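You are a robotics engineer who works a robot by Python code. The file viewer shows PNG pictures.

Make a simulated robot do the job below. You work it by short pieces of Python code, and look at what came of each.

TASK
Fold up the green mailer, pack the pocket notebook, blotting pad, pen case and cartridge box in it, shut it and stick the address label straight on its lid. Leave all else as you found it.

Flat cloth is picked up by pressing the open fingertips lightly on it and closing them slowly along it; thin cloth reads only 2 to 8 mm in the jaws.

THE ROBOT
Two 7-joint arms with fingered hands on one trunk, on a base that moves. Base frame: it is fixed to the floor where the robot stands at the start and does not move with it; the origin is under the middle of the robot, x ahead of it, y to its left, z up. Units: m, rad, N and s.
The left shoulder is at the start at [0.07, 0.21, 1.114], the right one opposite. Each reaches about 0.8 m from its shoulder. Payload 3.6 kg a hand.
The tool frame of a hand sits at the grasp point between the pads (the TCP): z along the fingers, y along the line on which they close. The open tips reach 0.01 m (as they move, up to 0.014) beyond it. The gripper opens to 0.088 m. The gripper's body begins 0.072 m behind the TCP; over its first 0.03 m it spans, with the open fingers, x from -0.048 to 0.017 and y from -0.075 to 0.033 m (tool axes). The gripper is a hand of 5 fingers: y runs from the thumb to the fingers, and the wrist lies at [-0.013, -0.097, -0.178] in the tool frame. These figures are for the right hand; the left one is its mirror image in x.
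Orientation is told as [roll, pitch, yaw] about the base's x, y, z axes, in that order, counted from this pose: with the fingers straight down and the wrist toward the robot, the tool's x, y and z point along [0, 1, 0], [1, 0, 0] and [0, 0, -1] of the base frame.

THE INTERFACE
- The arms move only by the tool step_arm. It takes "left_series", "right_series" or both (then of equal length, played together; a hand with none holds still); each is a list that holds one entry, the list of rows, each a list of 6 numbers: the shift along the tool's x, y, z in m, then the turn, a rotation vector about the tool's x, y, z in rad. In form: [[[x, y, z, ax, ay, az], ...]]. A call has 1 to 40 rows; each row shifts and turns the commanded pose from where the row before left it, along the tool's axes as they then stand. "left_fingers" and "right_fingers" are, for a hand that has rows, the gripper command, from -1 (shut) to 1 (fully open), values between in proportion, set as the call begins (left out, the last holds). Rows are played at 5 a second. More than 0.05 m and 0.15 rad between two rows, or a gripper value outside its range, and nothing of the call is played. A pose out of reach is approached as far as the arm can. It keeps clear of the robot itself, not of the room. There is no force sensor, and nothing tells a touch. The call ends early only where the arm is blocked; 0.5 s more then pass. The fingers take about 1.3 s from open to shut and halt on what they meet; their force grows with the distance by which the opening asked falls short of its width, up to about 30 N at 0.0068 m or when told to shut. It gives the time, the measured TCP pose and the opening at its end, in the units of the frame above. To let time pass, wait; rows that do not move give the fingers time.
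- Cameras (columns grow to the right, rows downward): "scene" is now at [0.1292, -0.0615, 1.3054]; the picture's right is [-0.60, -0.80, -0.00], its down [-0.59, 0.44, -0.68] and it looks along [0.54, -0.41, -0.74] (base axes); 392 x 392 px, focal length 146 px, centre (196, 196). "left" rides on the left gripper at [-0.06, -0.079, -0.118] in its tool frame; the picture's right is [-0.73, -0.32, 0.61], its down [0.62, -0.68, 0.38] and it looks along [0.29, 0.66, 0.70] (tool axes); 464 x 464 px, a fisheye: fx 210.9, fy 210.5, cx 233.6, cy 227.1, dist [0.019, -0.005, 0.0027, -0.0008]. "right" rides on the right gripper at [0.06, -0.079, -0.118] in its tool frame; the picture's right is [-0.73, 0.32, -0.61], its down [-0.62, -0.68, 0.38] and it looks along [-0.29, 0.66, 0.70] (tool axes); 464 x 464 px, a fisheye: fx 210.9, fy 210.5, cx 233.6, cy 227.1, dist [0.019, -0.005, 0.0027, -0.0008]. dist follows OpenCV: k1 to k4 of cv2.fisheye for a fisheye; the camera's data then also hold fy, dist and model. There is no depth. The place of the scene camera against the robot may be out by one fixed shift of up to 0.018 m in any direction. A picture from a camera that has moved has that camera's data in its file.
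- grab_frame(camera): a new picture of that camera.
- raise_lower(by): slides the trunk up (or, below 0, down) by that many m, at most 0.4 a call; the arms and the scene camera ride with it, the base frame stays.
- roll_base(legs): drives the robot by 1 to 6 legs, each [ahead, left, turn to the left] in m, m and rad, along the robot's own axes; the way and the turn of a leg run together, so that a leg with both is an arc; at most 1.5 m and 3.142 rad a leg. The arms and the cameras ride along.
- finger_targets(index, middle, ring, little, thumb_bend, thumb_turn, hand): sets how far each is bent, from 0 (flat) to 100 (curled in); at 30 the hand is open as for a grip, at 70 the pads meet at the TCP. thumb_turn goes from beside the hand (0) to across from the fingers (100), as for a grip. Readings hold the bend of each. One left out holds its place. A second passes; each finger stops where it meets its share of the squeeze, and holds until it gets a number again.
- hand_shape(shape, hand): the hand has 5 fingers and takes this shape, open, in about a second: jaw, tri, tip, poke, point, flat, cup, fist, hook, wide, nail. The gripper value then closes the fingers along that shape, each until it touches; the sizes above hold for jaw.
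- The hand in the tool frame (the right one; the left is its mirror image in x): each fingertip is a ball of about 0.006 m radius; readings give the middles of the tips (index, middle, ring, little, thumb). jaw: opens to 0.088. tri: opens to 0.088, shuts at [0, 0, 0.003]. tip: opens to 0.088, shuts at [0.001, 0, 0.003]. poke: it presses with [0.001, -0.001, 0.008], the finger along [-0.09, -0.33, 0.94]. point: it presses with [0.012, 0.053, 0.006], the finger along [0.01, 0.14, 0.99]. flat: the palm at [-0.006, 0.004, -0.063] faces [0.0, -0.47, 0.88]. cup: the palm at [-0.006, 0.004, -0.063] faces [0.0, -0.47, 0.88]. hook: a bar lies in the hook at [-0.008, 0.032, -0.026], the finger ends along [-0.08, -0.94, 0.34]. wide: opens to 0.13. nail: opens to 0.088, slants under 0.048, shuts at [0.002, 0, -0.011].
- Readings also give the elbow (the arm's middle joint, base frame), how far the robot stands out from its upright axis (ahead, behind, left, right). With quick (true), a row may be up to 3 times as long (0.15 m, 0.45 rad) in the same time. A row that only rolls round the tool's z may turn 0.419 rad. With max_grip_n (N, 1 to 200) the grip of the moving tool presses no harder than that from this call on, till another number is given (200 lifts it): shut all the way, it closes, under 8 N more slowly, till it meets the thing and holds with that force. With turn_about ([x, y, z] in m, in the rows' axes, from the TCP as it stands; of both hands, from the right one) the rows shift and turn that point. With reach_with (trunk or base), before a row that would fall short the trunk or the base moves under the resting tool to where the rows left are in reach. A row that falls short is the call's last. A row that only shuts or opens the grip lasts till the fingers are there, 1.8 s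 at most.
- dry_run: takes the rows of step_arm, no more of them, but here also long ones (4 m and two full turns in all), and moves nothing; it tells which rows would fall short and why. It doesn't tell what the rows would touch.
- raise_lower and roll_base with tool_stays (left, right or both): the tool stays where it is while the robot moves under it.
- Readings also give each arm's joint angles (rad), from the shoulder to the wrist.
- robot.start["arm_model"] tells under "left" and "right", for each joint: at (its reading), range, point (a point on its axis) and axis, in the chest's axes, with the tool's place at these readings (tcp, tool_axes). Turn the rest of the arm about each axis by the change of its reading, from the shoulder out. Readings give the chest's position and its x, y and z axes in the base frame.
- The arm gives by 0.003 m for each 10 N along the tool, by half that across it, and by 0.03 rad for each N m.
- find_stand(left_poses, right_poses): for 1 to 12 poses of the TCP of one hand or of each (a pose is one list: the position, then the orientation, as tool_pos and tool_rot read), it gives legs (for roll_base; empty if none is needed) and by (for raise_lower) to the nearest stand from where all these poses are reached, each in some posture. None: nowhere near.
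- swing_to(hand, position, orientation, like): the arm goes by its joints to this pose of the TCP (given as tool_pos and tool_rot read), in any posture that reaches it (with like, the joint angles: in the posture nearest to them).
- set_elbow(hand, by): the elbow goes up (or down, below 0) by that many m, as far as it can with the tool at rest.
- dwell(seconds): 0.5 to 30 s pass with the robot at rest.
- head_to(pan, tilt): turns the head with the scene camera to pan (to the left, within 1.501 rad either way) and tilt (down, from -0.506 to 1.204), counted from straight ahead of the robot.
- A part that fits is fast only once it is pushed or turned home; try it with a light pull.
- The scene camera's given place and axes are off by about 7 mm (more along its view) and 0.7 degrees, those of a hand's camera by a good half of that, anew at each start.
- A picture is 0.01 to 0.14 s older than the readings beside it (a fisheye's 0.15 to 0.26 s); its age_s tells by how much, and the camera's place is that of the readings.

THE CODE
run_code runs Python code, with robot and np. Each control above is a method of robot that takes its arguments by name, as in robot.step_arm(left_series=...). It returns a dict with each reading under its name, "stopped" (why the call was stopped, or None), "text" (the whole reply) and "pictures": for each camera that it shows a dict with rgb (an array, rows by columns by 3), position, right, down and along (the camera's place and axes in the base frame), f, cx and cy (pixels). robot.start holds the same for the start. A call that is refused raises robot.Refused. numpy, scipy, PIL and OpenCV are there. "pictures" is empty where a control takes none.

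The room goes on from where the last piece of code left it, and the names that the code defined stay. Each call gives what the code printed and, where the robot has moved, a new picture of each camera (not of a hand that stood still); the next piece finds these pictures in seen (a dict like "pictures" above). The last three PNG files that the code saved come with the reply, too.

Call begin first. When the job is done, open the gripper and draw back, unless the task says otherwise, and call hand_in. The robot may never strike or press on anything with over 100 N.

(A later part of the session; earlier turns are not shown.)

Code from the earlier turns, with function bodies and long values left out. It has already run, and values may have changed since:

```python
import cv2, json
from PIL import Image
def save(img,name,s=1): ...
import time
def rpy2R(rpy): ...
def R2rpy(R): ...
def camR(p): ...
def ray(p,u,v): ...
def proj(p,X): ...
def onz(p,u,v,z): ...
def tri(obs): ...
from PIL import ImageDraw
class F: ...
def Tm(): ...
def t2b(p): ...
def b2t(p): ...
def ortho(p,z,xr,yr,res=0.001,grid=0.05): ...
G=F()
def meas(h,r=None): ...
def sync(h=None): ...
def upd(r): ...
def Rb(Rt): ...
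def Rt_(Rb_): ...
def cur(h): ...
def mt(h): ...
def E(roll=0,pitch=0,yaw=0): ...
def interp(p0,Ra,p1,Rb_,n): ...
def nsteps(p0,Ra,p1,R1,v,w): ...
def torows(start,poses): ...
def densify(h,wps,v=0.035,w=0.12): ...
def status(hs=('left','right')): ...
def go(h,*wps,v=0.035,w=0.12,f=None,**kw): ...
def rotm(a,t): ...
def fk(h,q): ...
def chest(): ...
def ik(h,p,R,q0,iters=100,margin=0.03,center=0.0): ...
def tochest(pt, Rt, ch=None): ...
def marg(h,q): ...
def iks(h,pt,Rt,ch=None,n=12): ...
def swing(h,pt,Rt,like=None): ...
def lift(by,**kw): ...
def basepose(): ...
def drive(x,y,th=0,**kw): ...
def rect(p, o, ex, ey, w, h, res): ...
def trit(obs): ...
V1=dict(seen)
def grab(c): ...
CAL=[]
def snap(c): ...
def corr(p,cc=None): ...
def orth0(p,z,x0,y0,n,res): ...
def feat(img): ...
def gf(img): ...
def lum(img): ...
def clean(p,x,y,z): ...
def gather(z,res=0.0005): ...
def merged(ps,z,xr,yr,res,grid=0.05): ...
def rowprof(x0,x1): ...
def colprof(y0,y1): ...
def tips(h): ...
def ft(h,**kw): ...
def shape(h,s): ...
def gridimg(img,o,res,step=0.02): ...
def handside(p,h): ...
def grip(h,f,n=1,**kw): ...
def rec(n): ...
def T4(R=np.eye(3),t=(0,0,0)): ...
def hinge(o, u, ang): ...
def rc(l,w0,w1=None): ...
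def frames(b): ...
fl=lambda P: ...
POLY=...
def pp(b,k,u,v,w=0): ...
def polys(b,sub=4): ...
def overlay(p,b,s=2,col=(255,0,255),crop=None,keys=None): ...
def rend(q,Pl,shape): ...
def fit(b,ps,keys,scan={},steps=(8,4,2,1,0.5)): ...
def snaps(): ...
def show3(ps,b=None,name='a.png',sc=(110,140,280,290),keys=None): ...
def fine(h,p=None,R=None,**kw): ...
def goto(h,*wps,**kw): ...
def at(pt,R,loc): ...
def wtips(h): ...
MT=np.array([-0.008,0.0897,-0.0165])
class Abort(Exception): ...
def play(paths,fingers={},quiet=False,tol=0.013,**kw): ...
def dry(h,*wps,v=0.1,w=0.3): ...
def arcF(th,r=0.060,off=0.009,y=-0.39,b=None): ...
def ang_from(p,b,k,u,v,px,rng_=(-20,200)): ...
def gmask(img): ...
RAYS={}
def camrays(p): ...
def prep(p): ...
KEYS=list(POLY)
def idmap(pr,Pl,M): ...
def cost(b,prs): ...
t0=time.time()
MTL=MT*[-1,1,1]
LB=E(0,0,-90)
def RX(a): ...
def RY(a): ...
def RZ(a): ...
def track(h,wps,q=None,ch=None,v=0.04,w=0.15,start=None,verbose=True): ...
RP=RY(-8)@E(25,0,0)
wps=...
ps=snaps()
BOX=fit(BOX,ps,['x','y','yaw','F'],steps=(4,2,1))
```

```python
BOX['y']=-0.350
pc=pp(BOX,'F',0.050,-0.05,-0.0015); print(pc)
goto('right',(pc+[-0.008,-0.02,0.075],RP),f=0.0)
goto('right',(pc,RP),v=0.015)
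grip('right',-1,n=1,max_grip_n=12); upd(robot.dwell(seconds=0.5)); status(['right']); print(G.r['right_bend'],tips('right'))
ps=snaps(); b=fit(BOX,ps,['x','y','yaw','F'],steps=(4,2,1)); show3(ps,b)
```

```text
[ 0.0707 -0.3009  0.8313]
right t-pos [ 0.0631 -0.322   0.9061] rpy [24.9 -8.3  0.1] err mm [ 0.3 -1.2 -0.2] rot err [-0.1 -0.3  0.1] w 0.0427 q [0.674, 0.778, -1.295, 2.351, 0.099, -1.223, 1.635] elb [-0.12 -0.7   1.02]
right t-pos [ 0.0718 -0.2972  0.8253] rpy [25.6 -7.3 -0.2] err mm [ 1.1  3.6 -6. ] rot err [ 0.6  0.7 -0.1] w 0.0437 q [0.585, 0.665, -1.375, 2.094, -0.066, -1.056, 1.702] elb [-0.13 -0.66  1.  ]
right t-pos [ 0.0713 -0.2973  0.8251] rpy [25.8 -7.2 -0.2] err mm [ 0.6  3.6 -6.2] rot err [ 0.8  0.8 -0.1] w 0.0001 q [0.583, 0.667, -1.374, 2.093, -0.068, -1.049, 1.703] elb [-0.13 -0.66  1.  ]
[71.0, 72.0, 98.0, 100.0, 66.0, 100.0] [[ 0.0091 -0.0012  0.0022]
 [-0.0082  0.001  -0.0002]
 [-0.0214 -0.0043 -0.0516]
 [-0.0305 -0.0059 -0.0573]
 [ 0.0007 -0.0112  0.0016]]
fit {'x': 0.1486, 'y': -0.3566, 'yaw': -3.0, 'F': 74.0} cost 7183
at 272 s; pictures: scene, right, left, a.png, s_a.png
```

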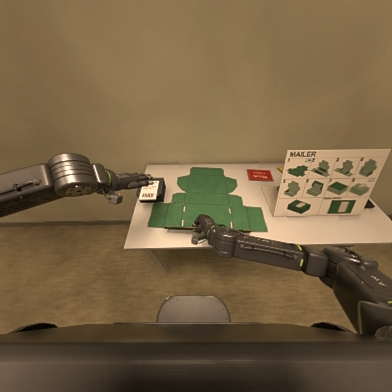

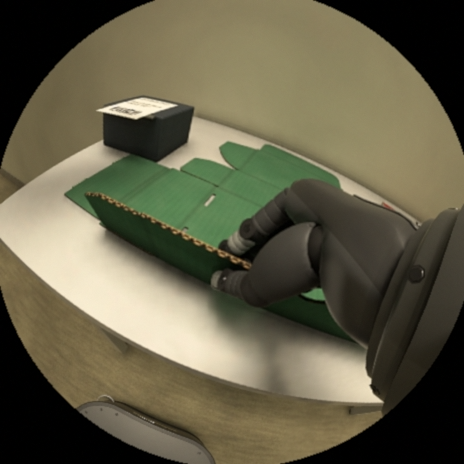

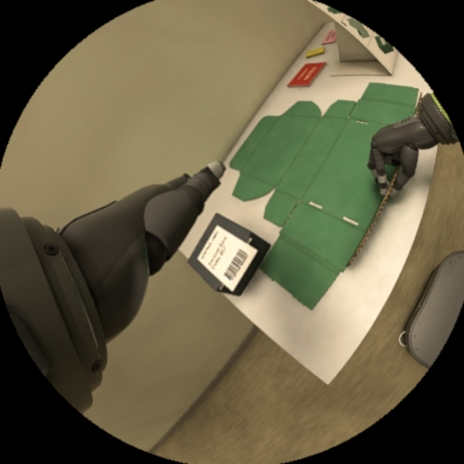

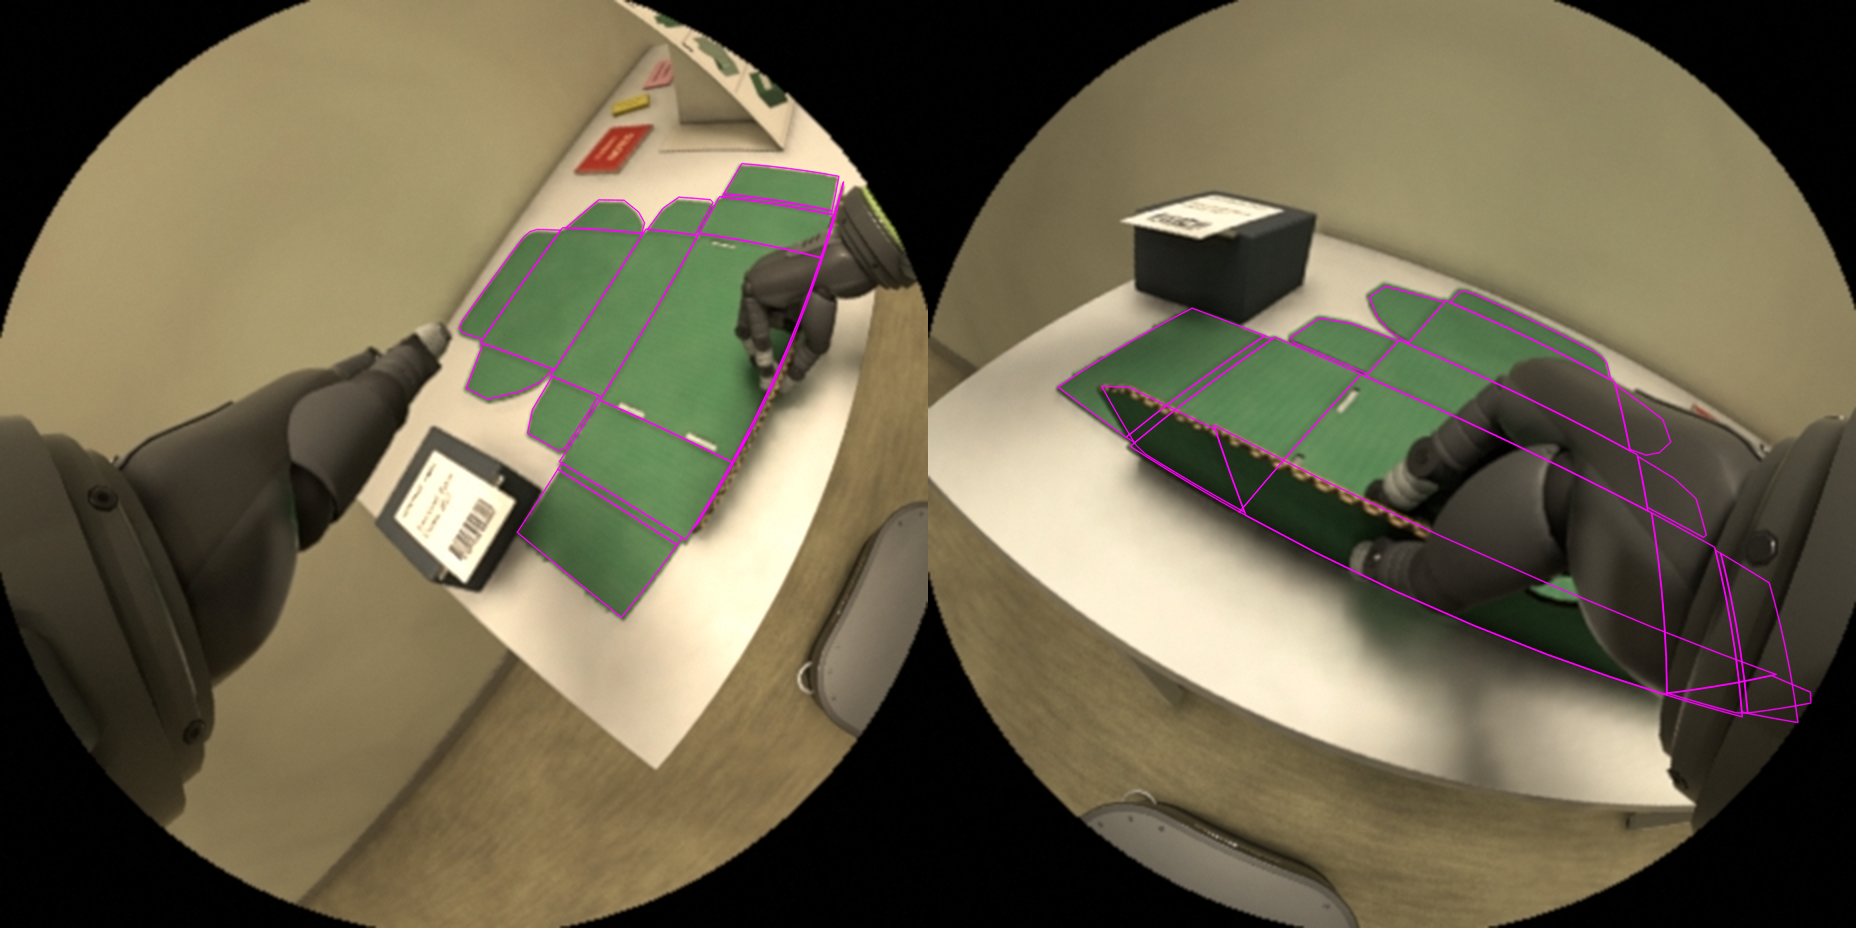

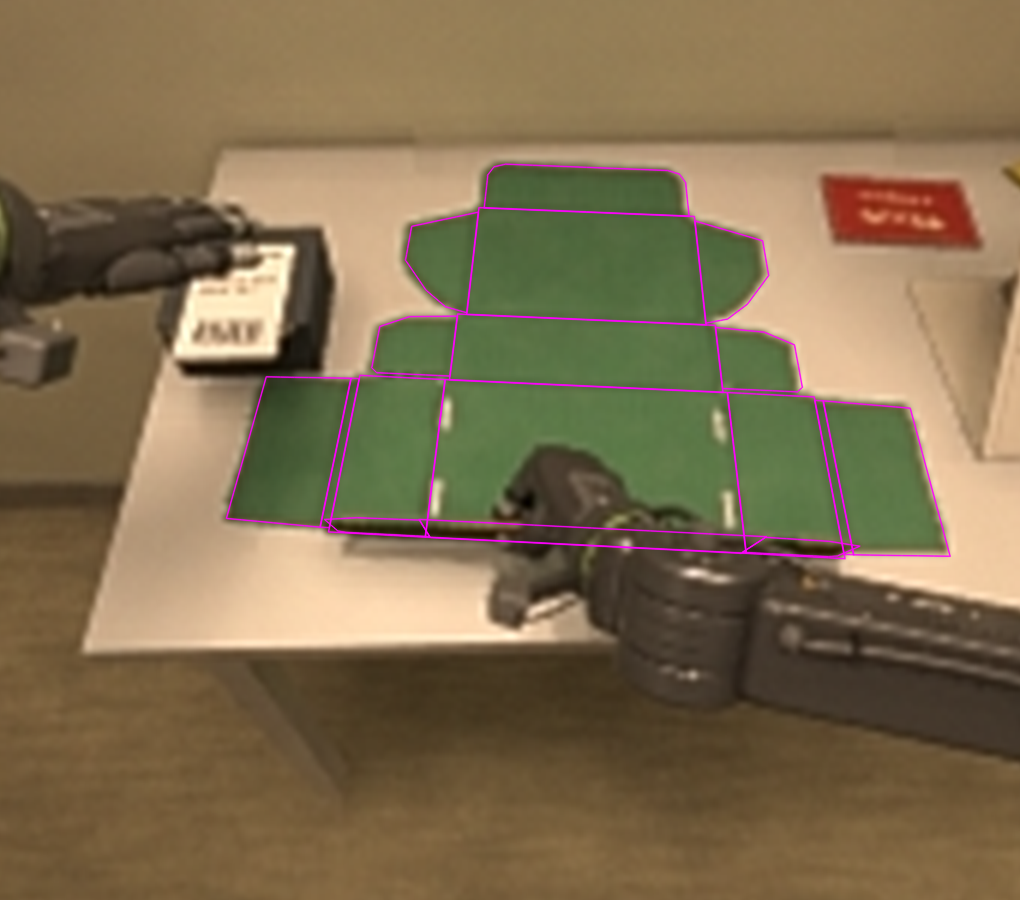

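```python
sync('right'); p,R=cur('right')
go('right',(p+[0,0,0.005],R),(p+[-0.058,-0.012,0.005],RZ(3)@R),v=0.008,w=0.03)
ps=snaps(); BOX=fit({**b,'x':b['x']-0.058,'y':b['y']-0.01,'yaw':0},ps,['x','y','yaw','F'],steps=(8,4,2,1)); show3(ps,BOX)
```

```text
right t-pos [ 0.0141 -0.3098  0.8305] rpy [25.7 -7.4  2.6] err mm [ 0.8 -0.5  0.4] rot err [-0.1 -0.2 -0.2] w 0.0001 q [0.499, 0.766, -1.422, 2.26, -0.176, -1.08, 1.721] elb [-0.15 -0.69  1.  ]
fit {'x': 0.096, 'y': -0.3642, 'yaw': -0.9, 'F': 73.0} cost 6785
at 274 s; pictures: scene, right, a.png, s_a.png
```

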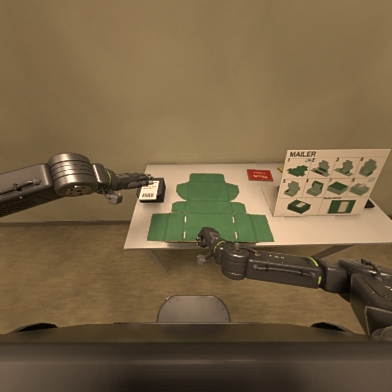

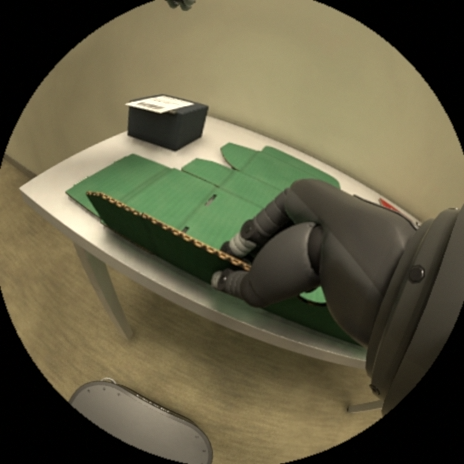

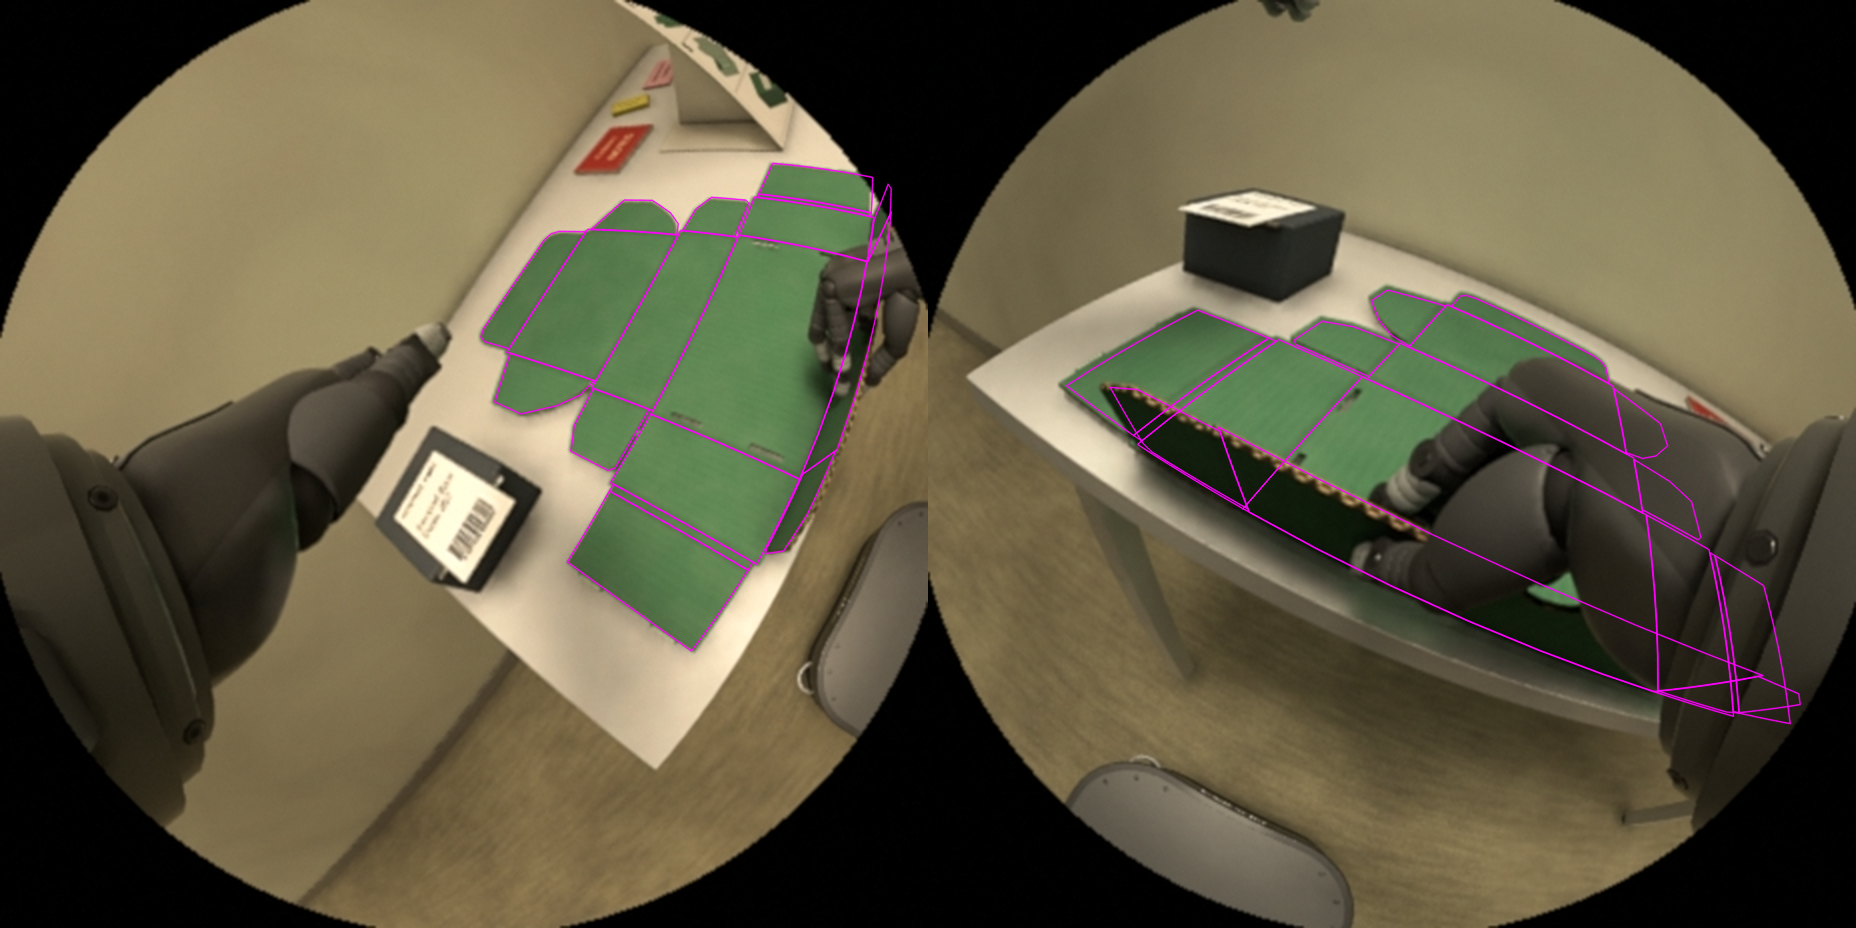

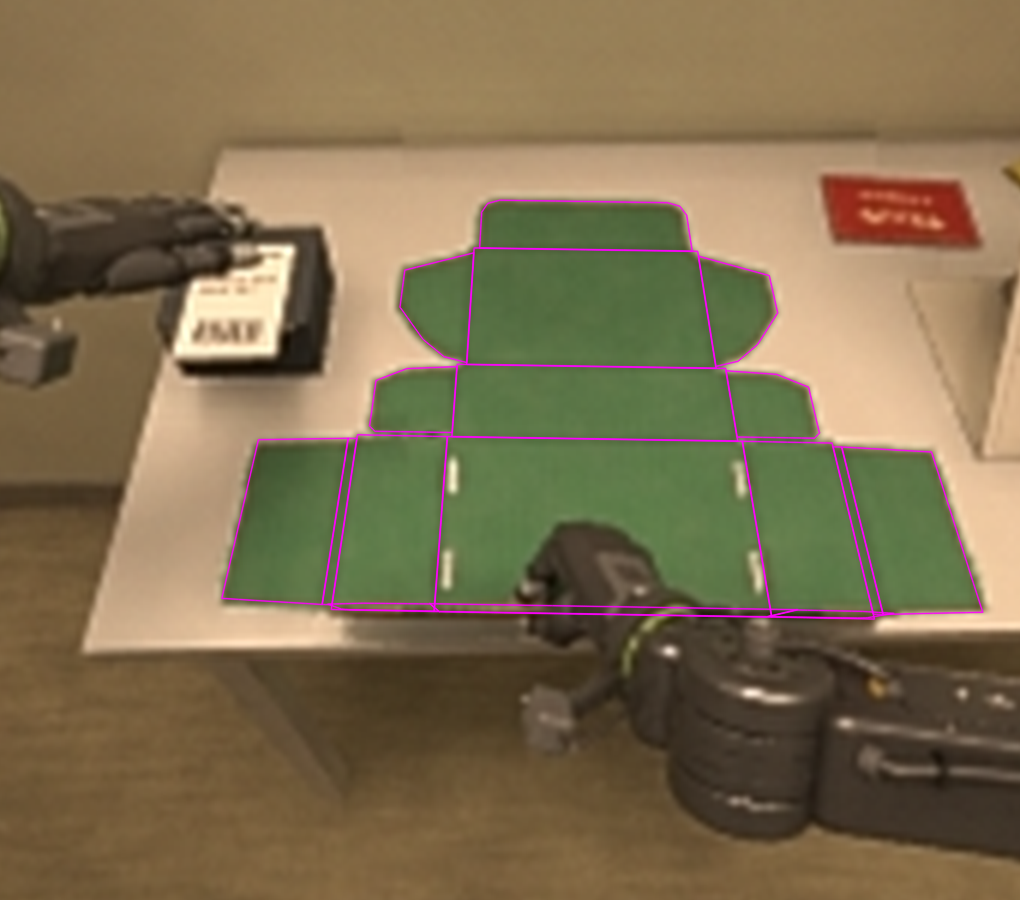

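```python
def zoom(p,crop,s=6,step=10):
    x0,y0,x1,y1=crop; im=Image.fromarray(p['rgb'][y0:y1,x0:x1]).resize(((x1-x0)*s,(y1-y0)*s),Image.BICUBIC)
    im=Image.fromarray((255*(np.array(im)/255.)**0.7).astype(np.uint8)); d=ImageDraw.Draw(im,'RGBA')
    for u in range((x0//step+1)*step,x1,step): U=(u-x0+0.5)*s; d.line([(U,0),(U,im.height)],fill=(0,255,255,45)); d.text((U+1,1),str(u),fill=(255,255,0,255))
    for v in range((y0//step+1)*step,y1,step): V=(v-y0+0.5)*s; d.line([(0,V),(im.width,V)],fill=(0,255,255,45)); d.text((1,V+1),str(v),fill=(255,255,0,255))
    return np.array(im)
PD=ps
Image.fromarray(np.hstack([zoom(PD[1],(180,205,280,305),7),zoom(PD[2],(115,70,215,170),7)])).save('a.png')
Image.fromarray(np.hstack([zoom(PD[1],(270,0,410,100),6),zoom(CAL[11],(180,20,340,140),5)])).save('b.png')
```

```text
at 274 s; pictures: a.png, b.png
```

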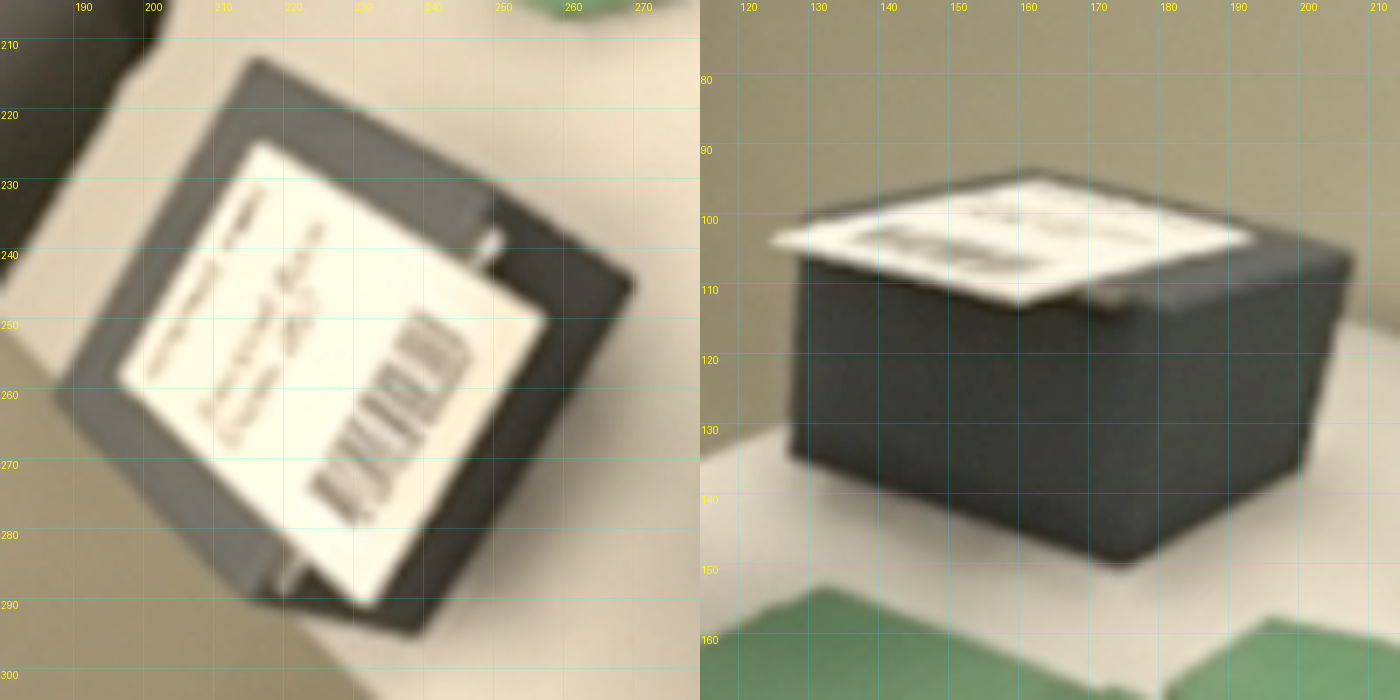

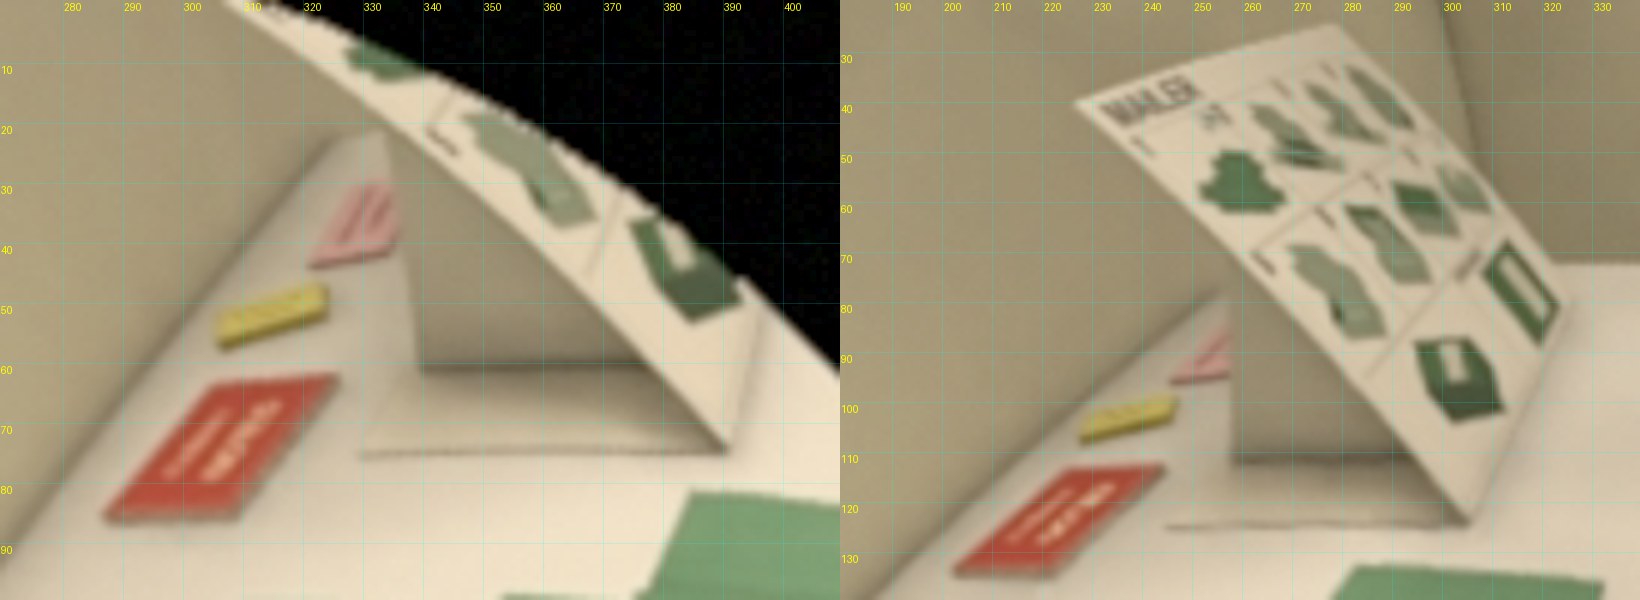

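```python
def T2(*obs): return trit([(corr(p),u,v) for p,u,v in obs])
def Z(p,u,v,z): return b2t(onz(corr(p),u,v,z))
Lc,Rc=PD[1],PD[2]
print('label FR',T2((Lc,258,250),(Rc,160,113.5)));print('label FL',T2((Lc,232,292),(Rc,123.5,103.5)))
print('label BR',T2((Lc,216.5,224),(Rc,194.5,103.3)));print('label BL',T2((Lc,195.5,258.5),(Rc,163,95)))
print('disp top BR',T2((Lc,216,212),(Rc,208.5,106)));print('disp bottom FR',T2((Lc,270.5,245),(Rc,175,151.5)),'FL',T2((Lc,239,296),(Rc,127,135)))
print('card BL',Z(Lc,391.5,75.5,0.78),Z(CAL[11],306,124.5,0.78),'base back left',Z(Lc,329,76,0.78),Z(CAL[11],244,125.5,0.78),'BR',Z(CAL[11],325,80,0.78))
for k in ('scene','left','right'): V1[k]=dict(V1[k],cam=k)
print('card TL',T2((CAL[11],226,40),(V1['right'],103,134),(V1['left'],358,137)),'TR',T2((CAL[11],279,24),(V1['right'],239,246)))
print('table corner FL',Z(Lc,328,385,0.78),'BL',Z(CAL[1],166,21,0.78))
```

```text
label FR (array([ 0.1956, -0.1166,  0.8539]), [0.0003, 0.0003])
label FL (array([ 0.1915, -0.0388,  0.8568]), [0.0007, 0.0007])
label BR (array([ 0.3104, -0.1145,  0.8572]), [0.0003, 0.0003])
label BL (array([ 0.3099, -0.0355,  0.8575]), [0.0001, 0.0001])
disp top BR (array([ 0.3362, -0.1343,  0.8539]), [0.0, 0.0])
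disp bottom FR (array([ 0.2317, -0.1348,  0.7798]), [0.0007, 0.0007]) FL (array([ 0.2283, -0.0168,  0.7805]), [0.001, 0.001])
card BL [ 0.1475 -0.6686  0.78  ] [ 0.1479 -0.6764  0.78  ] base back left [ 0.3404 -0.6611  0.78  ] [ 0.3424 -0.667   0.78  ] BR [ 0.1661 -1.0972  0.78  ]
card TL (array([ 0.2955, -0.6645,  1.047 ]), [0.0018, 0.0011, 0.0021]) TR (array([ 0.3031, -1.0789,  1.0494]), [0.0029, 0.0029])
table corner FL [-0.0034 -0.0016  0.78  ] BL [0.52   0.0082 0.78  ]
at 274 s; pictures: none, as the robot has not moved
```

```python
TIPS={'flat':[[0.0104,0.0815,-0.0206],[-0.0082,0.0897,-0.0165],[-0.0283,0.0822,-0.0196],[-0.0462,0.0626,-0.0299],[0.0338,0.0471,-0.0384]]}
def jawtips(f):
    w=0.044*(f+1)/2+0.006
    return [[0.005,w,0.003],[-0.009,w,0.003],[-0.023,w,0.0],[-0.036,w,-0.012],[0,-w,0.002]]
MCP=np.array([[0.008,0.026,-0.064],[-0.008,0.028,-0.063],[-0.023,0.025,-0.064],[-0.037,0.018,-0.069]]); FLEN=[0.072,0.078,0.074,0.061]
def handmodel(tp):
    tp=np.array(tp); S=[];N=[]
    def seg(a,b,ra,rb,nm,n=4):
        for t in np.linspace(0,1,n): S.append(np.r_[np.array(a)*(1-t)+np.array(b)*t,ra*(1-t)+rb*t]); N.append(nm)
    for i,nm in enumerate(['index','middle','ring','little']):
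        L=FLEN[i]*np.array([0.48,0.30,0.22]); d=(tp[i]-MCP[i])[1:]; D=np.linalg.norm(d)
        bs=np.linspace(0,1.9,60); ends=L[0]+L[1]*np.exp(1j*bs)+L[2]*np.exp(1.8j*bs); j=np.argmin(np.abs(np.abs(ends)-D)); be=bs[j]
        a0=np.angle(d[0]+1j*d[1])-np.angle(ends[j]); c=[0,L[0]*np.exp(1j*a0)]; c.append(c[1]+L[1]*np.exp(1j*(a0+be)))
        J=[MCP[i]+[(tp[i][0]-MCP[i][0])*t,z.real,z.imag] for z,t in zip(np.array(c,complex),(0,0.5,0.8))]+[tp[i]]
        seg(J[0],J[1],0.010,0.009,nm); seg(J[1],J[2],0.009,0.008,nm,3); seg(J[2],J[3],0.008,0.0068,nm,3); N[-1]=nm+'_tip'
        seg([-0.014+(MCP[i][0]+0.014)*0.6,-0.035,-0.098],MCP[i],0.018,0.011,'palm',6)
    b0=np.array([0.008,-0.017,-0.075]); d=tp[4]-b0; D=np.linalg.norm(d); bul=np.sqrt(max(0.088**2-D**2,0))*0.4
    n=np.array([0.3,-0.9,0.3]); n-=d*(n@d)/D**2; n/=np.linalg.norm(n)
    m1=b0+d*0.42+n*bul*0.8; m2=b0+d*0.78+n*bul*0.7
    seg(b0,m1,0.015,0.012,'thumb'); seg(m1,m2,0.010,0.009,'thumb'); seg(m2,tp[4],0.009,0.007,'thumb',3); N[-1]='thumb_tip'
    for t in (0,0.012,0.026):
        c=np.array([-0.013,-0.052,-0.118])-t*np.array([0,0.6,0.8])
        for a in np.arange(8)*np.pi/4: S.append(np.r_[c+0.028*(np.cos(a)*np.array([1,0,0])+np.sin(a)*np.array([0,0.8,-0.6])),0.012]); N.append('flange')
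    seg([-0.013,-0.085,-0.162],[-0.013,-0.105,-0.189],0.042,0.042,'wrist',2)
    seg([0.064,-0.086,-0.126],[0.02,-0.08,-0.14],0.02,0.008,'camera',4)
    return np.array(S),N
def handw(h,pose,tp):
    S,N=handmodel(tp); C=S[:,:3].copy()
    if h=='left': C[:,0]*=-1
    return pose[0]+C@pose[1].T,S[:,3],N
def ctips(h): return tips(h)*([-1,1,1] if h=='left' else 1)
def polydist(P2,poly):
    poly=np.array(poly); A=poly; B=np.roll(poly,-1,0); AB=B-A
    t=np.clip(((P2[:,None]-A)*AB).sum(2)/(AB**2).sum(1),0,1); d=np.linalg.norm(P2[:,None]-A-t[...,None]*AB,axis=2).min(1)
    cr=AB[:,0]*(P2[:,None,1]-A[:,1])-AB[:,1]*(P2[:,None,0]-A[:,0]); ins=(cr>=0).all(1)|(cr<=0).all(1)
    return np.where(ins,0,d)
def boxd(C,lo,hi): return np.linalg.norm(np.maximum(np.maximum(np.array(lo)-C,C-np.array(hi)),0),axis=1)
CT=np.array([0.297,-0.664,1.049]); CB=np.array([0.147,-0.668,0.78]); cex=np.array([0.022,-1,0]); cex/=np.linalg.norm(cex); cey=CT-CB; CH=np.linalg.norm(cey); cey/=CH; cn=np.cross(cex,cey)
def obst(C):
    o={}
    o['table']=boxd(C,[0.002,-1.2,0.75],[0.53,0,0.78]); o['disp']=boxd(C,[0.229,-0.136,0.78],[0.338,-0.015,0.857]); o['label']=boxd(C,[0.191,-0.117,0.853],[0.31,-0.036,0.858])
    d=C-CB; o['card']=np.hypot(polydist(np.c_[d@cex,d@cey],[(0,0),(0.425,0),(0.425,CH),(0,CH)]),d@cn)
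    o['stand']=boxd(C,[0.24,-1.03,0.78],[0.33,-0.73,0.93]); o['wall']=0.545-C[:,0]
    return o
def clear(h,pose,tp,b=None,thr=0.008,other=None,show=True):
    C,r,N=handw(h,pose,tp); o=obst(C)
    if b is not None:
        M=frames(b)
        for k in KEYS:
            Lc=(C-M[k][:3,3])@M[k][:3,:3]; o[k]=np.hypot(polydist(Lc[:,:2],POLY[k]),Lc[:,2]+0.0015)-0.0015
    if other is not None:
        C2,r2,_=handw(*other); o['hand']=(np.linalg.norm(C[:,None]-C2,axis=2)-r2).min(1)
    out=[]
    for k,d in o.items():
        d=d-r; parts={}
        for i in np.where(d<thr)[0]: parts[N[i]]=min(parts.get(N[i],1),d[i])
        if parts: out.append(k+': '+', '.join('%s %d'%(a,round(v*1000)) for a,v in sorted(parts.items(),key=lambda t:t[1])[:4]))
    if show: print(' | '.join(out) or 'clear')
    return out
def views(b,hands,name='a.png',res=0.0008,c=None):
    c=np.array(c if c is not None else [0.17,-0.35,0.9]); ims=[]
    for ax,(ex,ey,ez) in dict(top=([0,-1,0],[-1,0,0],[0,0,1]),front=([0,-1,0],[0,0,-1],[-1,0,0]),side=([1,0,0],[0,0,-1],[0,-1,0])).items():
        W_,H=(800,560) if ax!='side' else (560,560); im=np.full((H,W_,3),255,np.uint8); f=lambda X:(np.stack([(X-c)@ex,(X-c)@ey],-1)/res+[W_/2,H/2]).astype(np.int32)
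        for lo,hi in [([0.002,-1.2,0.75],[0.53,0,0.78]),([0.229,-0.136,0.78],[0.338,-0.015,0.857])]:
            a=f(np.array([lo,hi])); cv2.rectangle(im,tuple(map(int,a[0])),tuple(map(int,a[1])),(120,120,120),1)
        cv2.polylines(im,[f(np.array([CB,CB+0.425*cex,CT+0.425*cex,CT]))],True,(200,120,0),1)
        for (h,pose,tp) in hands:
            C,r,N=handw(h,pose,tp)
            for u,rr in zip(f(C),r): cv2.circle(im,tuple(map(int,u)),int(rr/res),(220,60,60) if h=='left' else (60,60,220),1,cv2.LINE_AA)
        for X in polys(b,1).values(): cv2.polylines(im,[f(X)],True,(0,130,0),1,cv2.LINE_AA)
        ims.append(im)
    Image.fromarray(np.hstack([ims[0],ims[1][:,80:720],ims[2]])).save(name)
bl={**BOX,'roll':14,'pitch':8,'z':0.782+0.062,'B':10}
for y in (-0.2,-0.24,-0.27):
    clear('left',at([0.235,y,0.825],E(0,0,-90),MTL),TIPS['flat'],bl)
print({k:pp(bl,*a).round(3) for k,a in dict(notch=('B',0.0735,0.116),Rtip=('Ri',0.072,0.066),Rtipf=('Ri',0.072,-0.066),tuck=('T',0.068,-0.09),DR=('DR',0.064,0.11),pinch=('F',0.05,-0.05)).items()})
views(bl,[('left',at([0.235,-0.27,0.825],E(0,0,-90),MTL),TIPS['flat']),('right',cur('right'),ctips('right'))])
```

```text
disp: palm 4, ring 5, middle 5, little 5 | label: thumb -10
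BL: index 0, palm 1, middle 2
B: index 5, middle 7 | BL: palm -12, index -10, middle -9, ring -2 | DL: little -1, ring 2
{'notch': array([ 0.247, -0.257,  0.864]), 'Rtip': array([ 0.148, -0.628,  0.768]), 'Rtipf': array([ 0.017, -0.626,  0.787]), 'tuck': array([ 0.445, -0.469,  0.821]), 'DR': array([ 0.342, -0.542,  0.798]), 'pinch': array([ 0.018, -0.326,  0.914])}
at 274 s; pictures: a.png
```

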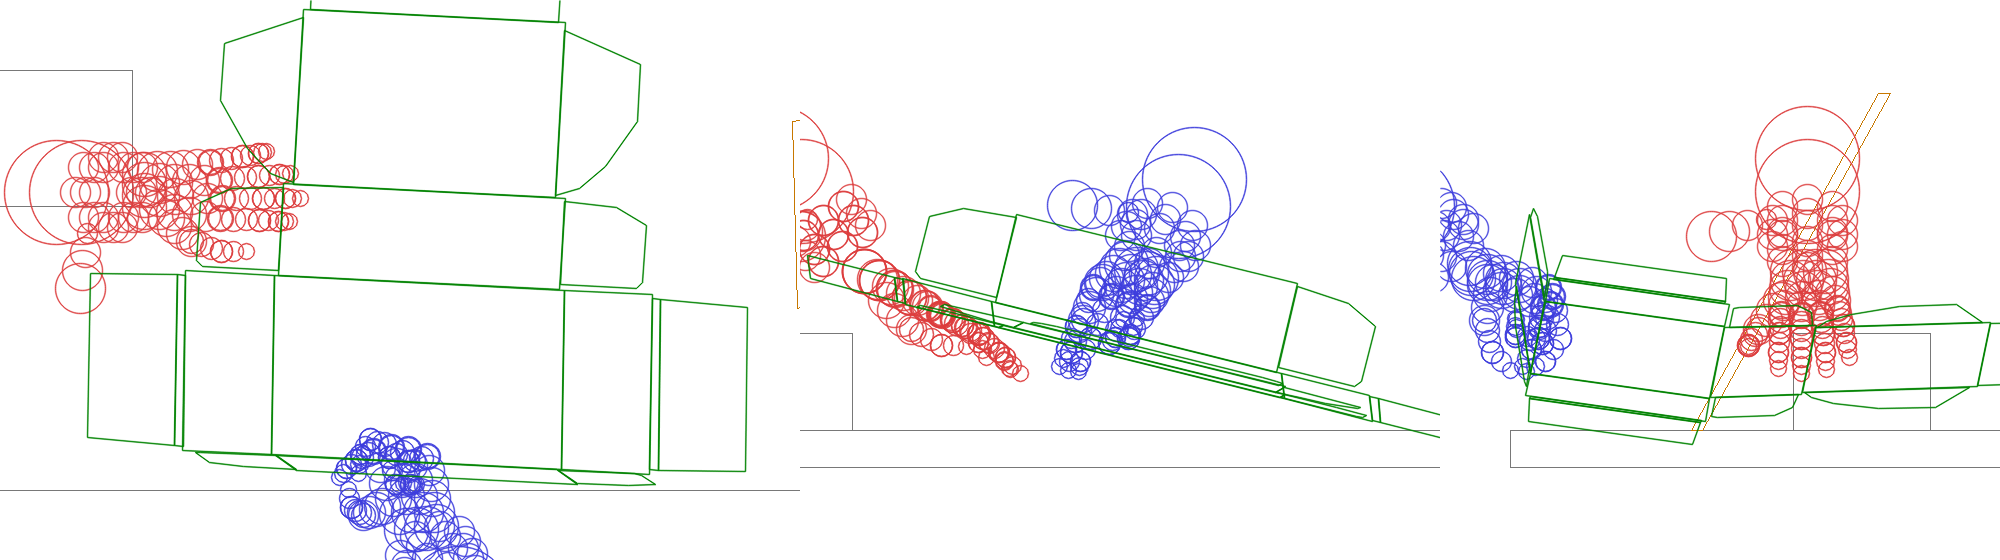

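```python
PR0=cur('right'); BOX0=dict(BOX)
grip('right',-1,n=2,max_grip_n=25)
p,R=PR0
go('right',(p+[0.003,-0.012,0.075],RX(13)@RY(4)@R),v=0.008,w=0.03)
ps=snaps(); b=fit({**BOX,'roll':12,'pitch':8,'z':0.835},ps,['x','y','z','yaw','roll','pitch','F','B','L','R','lid'],steps=(8,4,2,1)); show3(ps,b)
print({k:pp(b,*a).round(3) for k,a in dict(notch=('B',0.0735,0.116),DL=('DL',0.064,-0.09),Rtip=('Ri',0.072,0.066),Ltip=('Li',0.072,-0.066),tuck=('T',0.068,-0.09),DR=('DR',0.064,0.11)).items()})
```

```text
right t-pos [ 0.0148 -0.319   0.9032] rpy [38.9 -4.   1.9] err mm [-1.5  2.3 -1.9] rot err [-0.1 -0.2 -0.1] w 0.0001 q [0.545, 0.932, -1.292, 2.428, 0.052, -0.927, 1.794] elb [-0.16 -0.73  1.03]
fit {'x': 0.0894, 'y': -0.366, 'z': 0.8368, 'yaw': -0.9, 'roll': 12.6, 'pitch': 5.6, 'F': 74.0, 'B': -0.5, 'L': 0.5, 'R': 0.5, 'lid': 0.0} cost 6294
{'notch': array([ 0.239, -0.255,  0.847]), 'DL': array([ 0.33 , -0.202,  0.85 ]), 'Rtip': array([ 0.145, -0.632,  0.773]), 'Ltip': array([ 0.165, -0.102,  0.891]), 'tuck': array([ 0.439, -0.459,  0.78 ]), 'DR': array([ 0.338, -0.537,  0.773])}
at 278 s; pictures: scene, right, a.png, s_a.png
```

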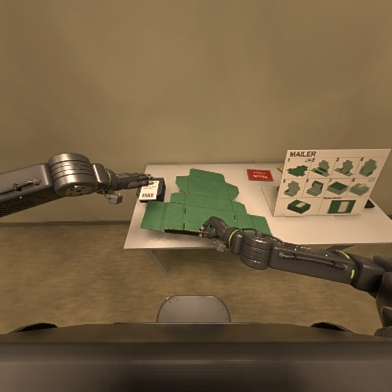

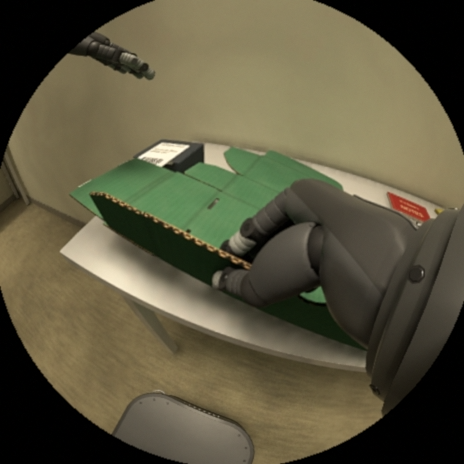

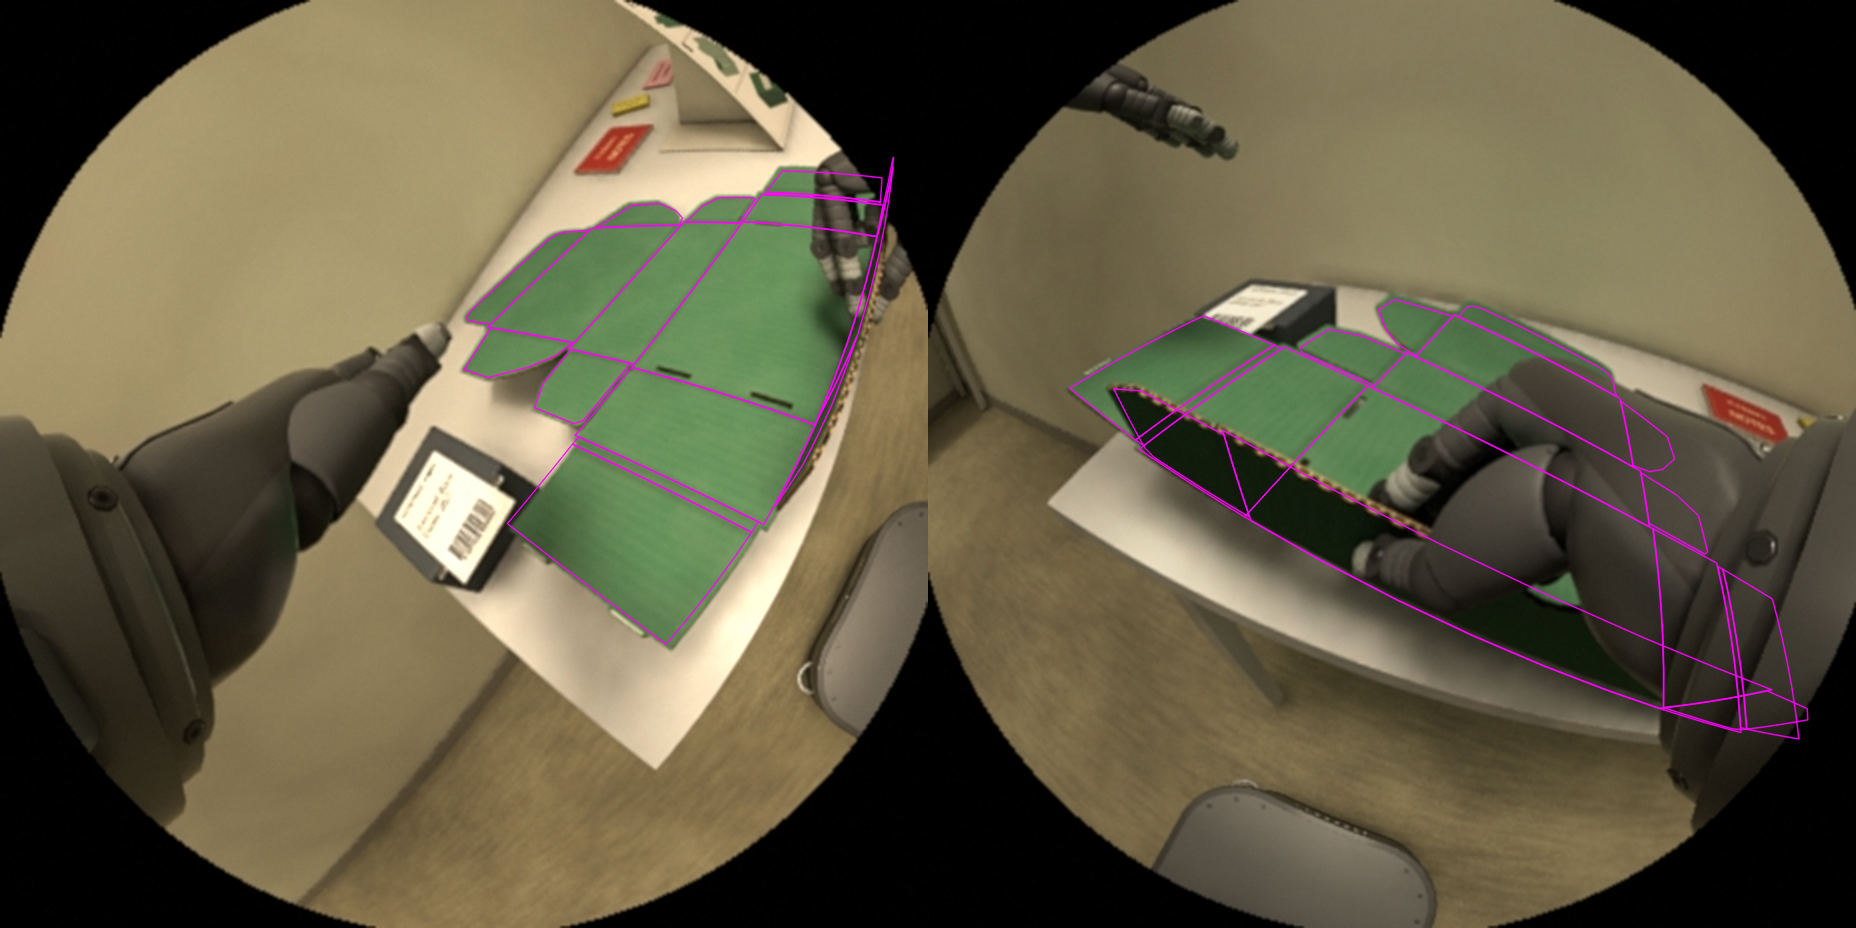

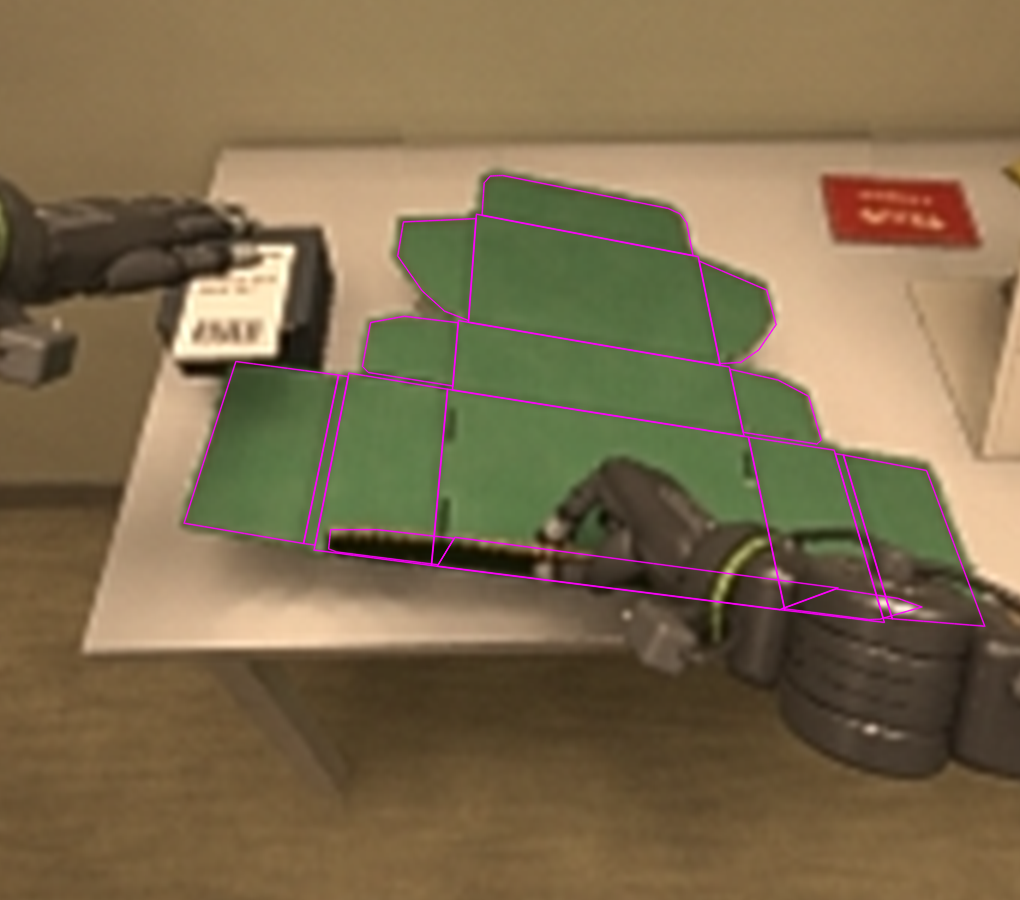

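```python
p,R=cur('right')
go('right',(p+[0.003,0,0.025],RY(-5)@R),v=0.008,w=0.03)
ps=snaps(); b=fit({**b,'pitch':1,'z':b['z']+0.03},ps,['x','y','z','yaw','roll','pitch','F','B','L','R','lid'],steps=(8,4,2,1)); show3(ps,b)
print({k:pp(b,*a).round(3) for k,a in dict(notch=('B',0.0735,0.116),DL=('DL',0.064,-0.09),Rtip=('Ri',0.072,0.066),Ltip=('Li',0.072,-0.066),tuck=('T',0.068,-0.09),DR=('DR',0.064,0.11)).items()})
LB=E(0,0,-90)
for y,z in ((-0.12,0.94),(-0.15,0.90),(-0.19,0.875),(-0.23,0.85),(-0.275,0.828)):
    clear('left',at([0.27,y,z],LB,MTL),TIPS['flat'],b,thr=0.015)
```

```text
right t-pos [ 0.019  -0.3206  0.9293] rpy [38.8 -8.8  2.1] err mm [-0.3  0.6 -0.8] rot err [-0.  -0.1  0. ] w 0.0001 q [0.562, 0.949, -1.283, 2.485, -0.012, -0.953, 1.803] elb [-0.16 -0.73  1.04]
fit {'x': 0.093, 'y': -0.366, 'z': 0.8566, 'yaw': -1.2, 'roll': 15.9, 'pitch': 5.8, 'F': 74.0, 'B': -7.5, 'L': -2.5, 'R': 1.5, 'lid': 3.0} cost 7032
{'notch': array([ 0.242, -0.255,  0.864]), 'DL': array([ 0.334, -0.201,  0.864]), 'Rtip': array([ 0.146, -0.63 ,  0.78 ]), 'Ltip': array([ 0.171, -0.105,  0.918]), 'tuck': array([ 0.438, -0.453,  0.772]), 'DR': array([ 0.337, -0.531,  0.767])}
clear
clear
clear
BL: thumb_tip 5, index 6, thumb 9, index_tip 14 | DL: ring -9, little -6, little_tip -6, middle -4
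B: index 5 | BL: palm 3, index 4, thumb 8, thumb_tip 13 | Li: camera 13 | lid: ring -1, middle 0, index 4, little_tip 8 | DL: middle -10, ring -9, little -8, index -6
at 279 s; pictures: scene, right, a.png, s_a.png
```

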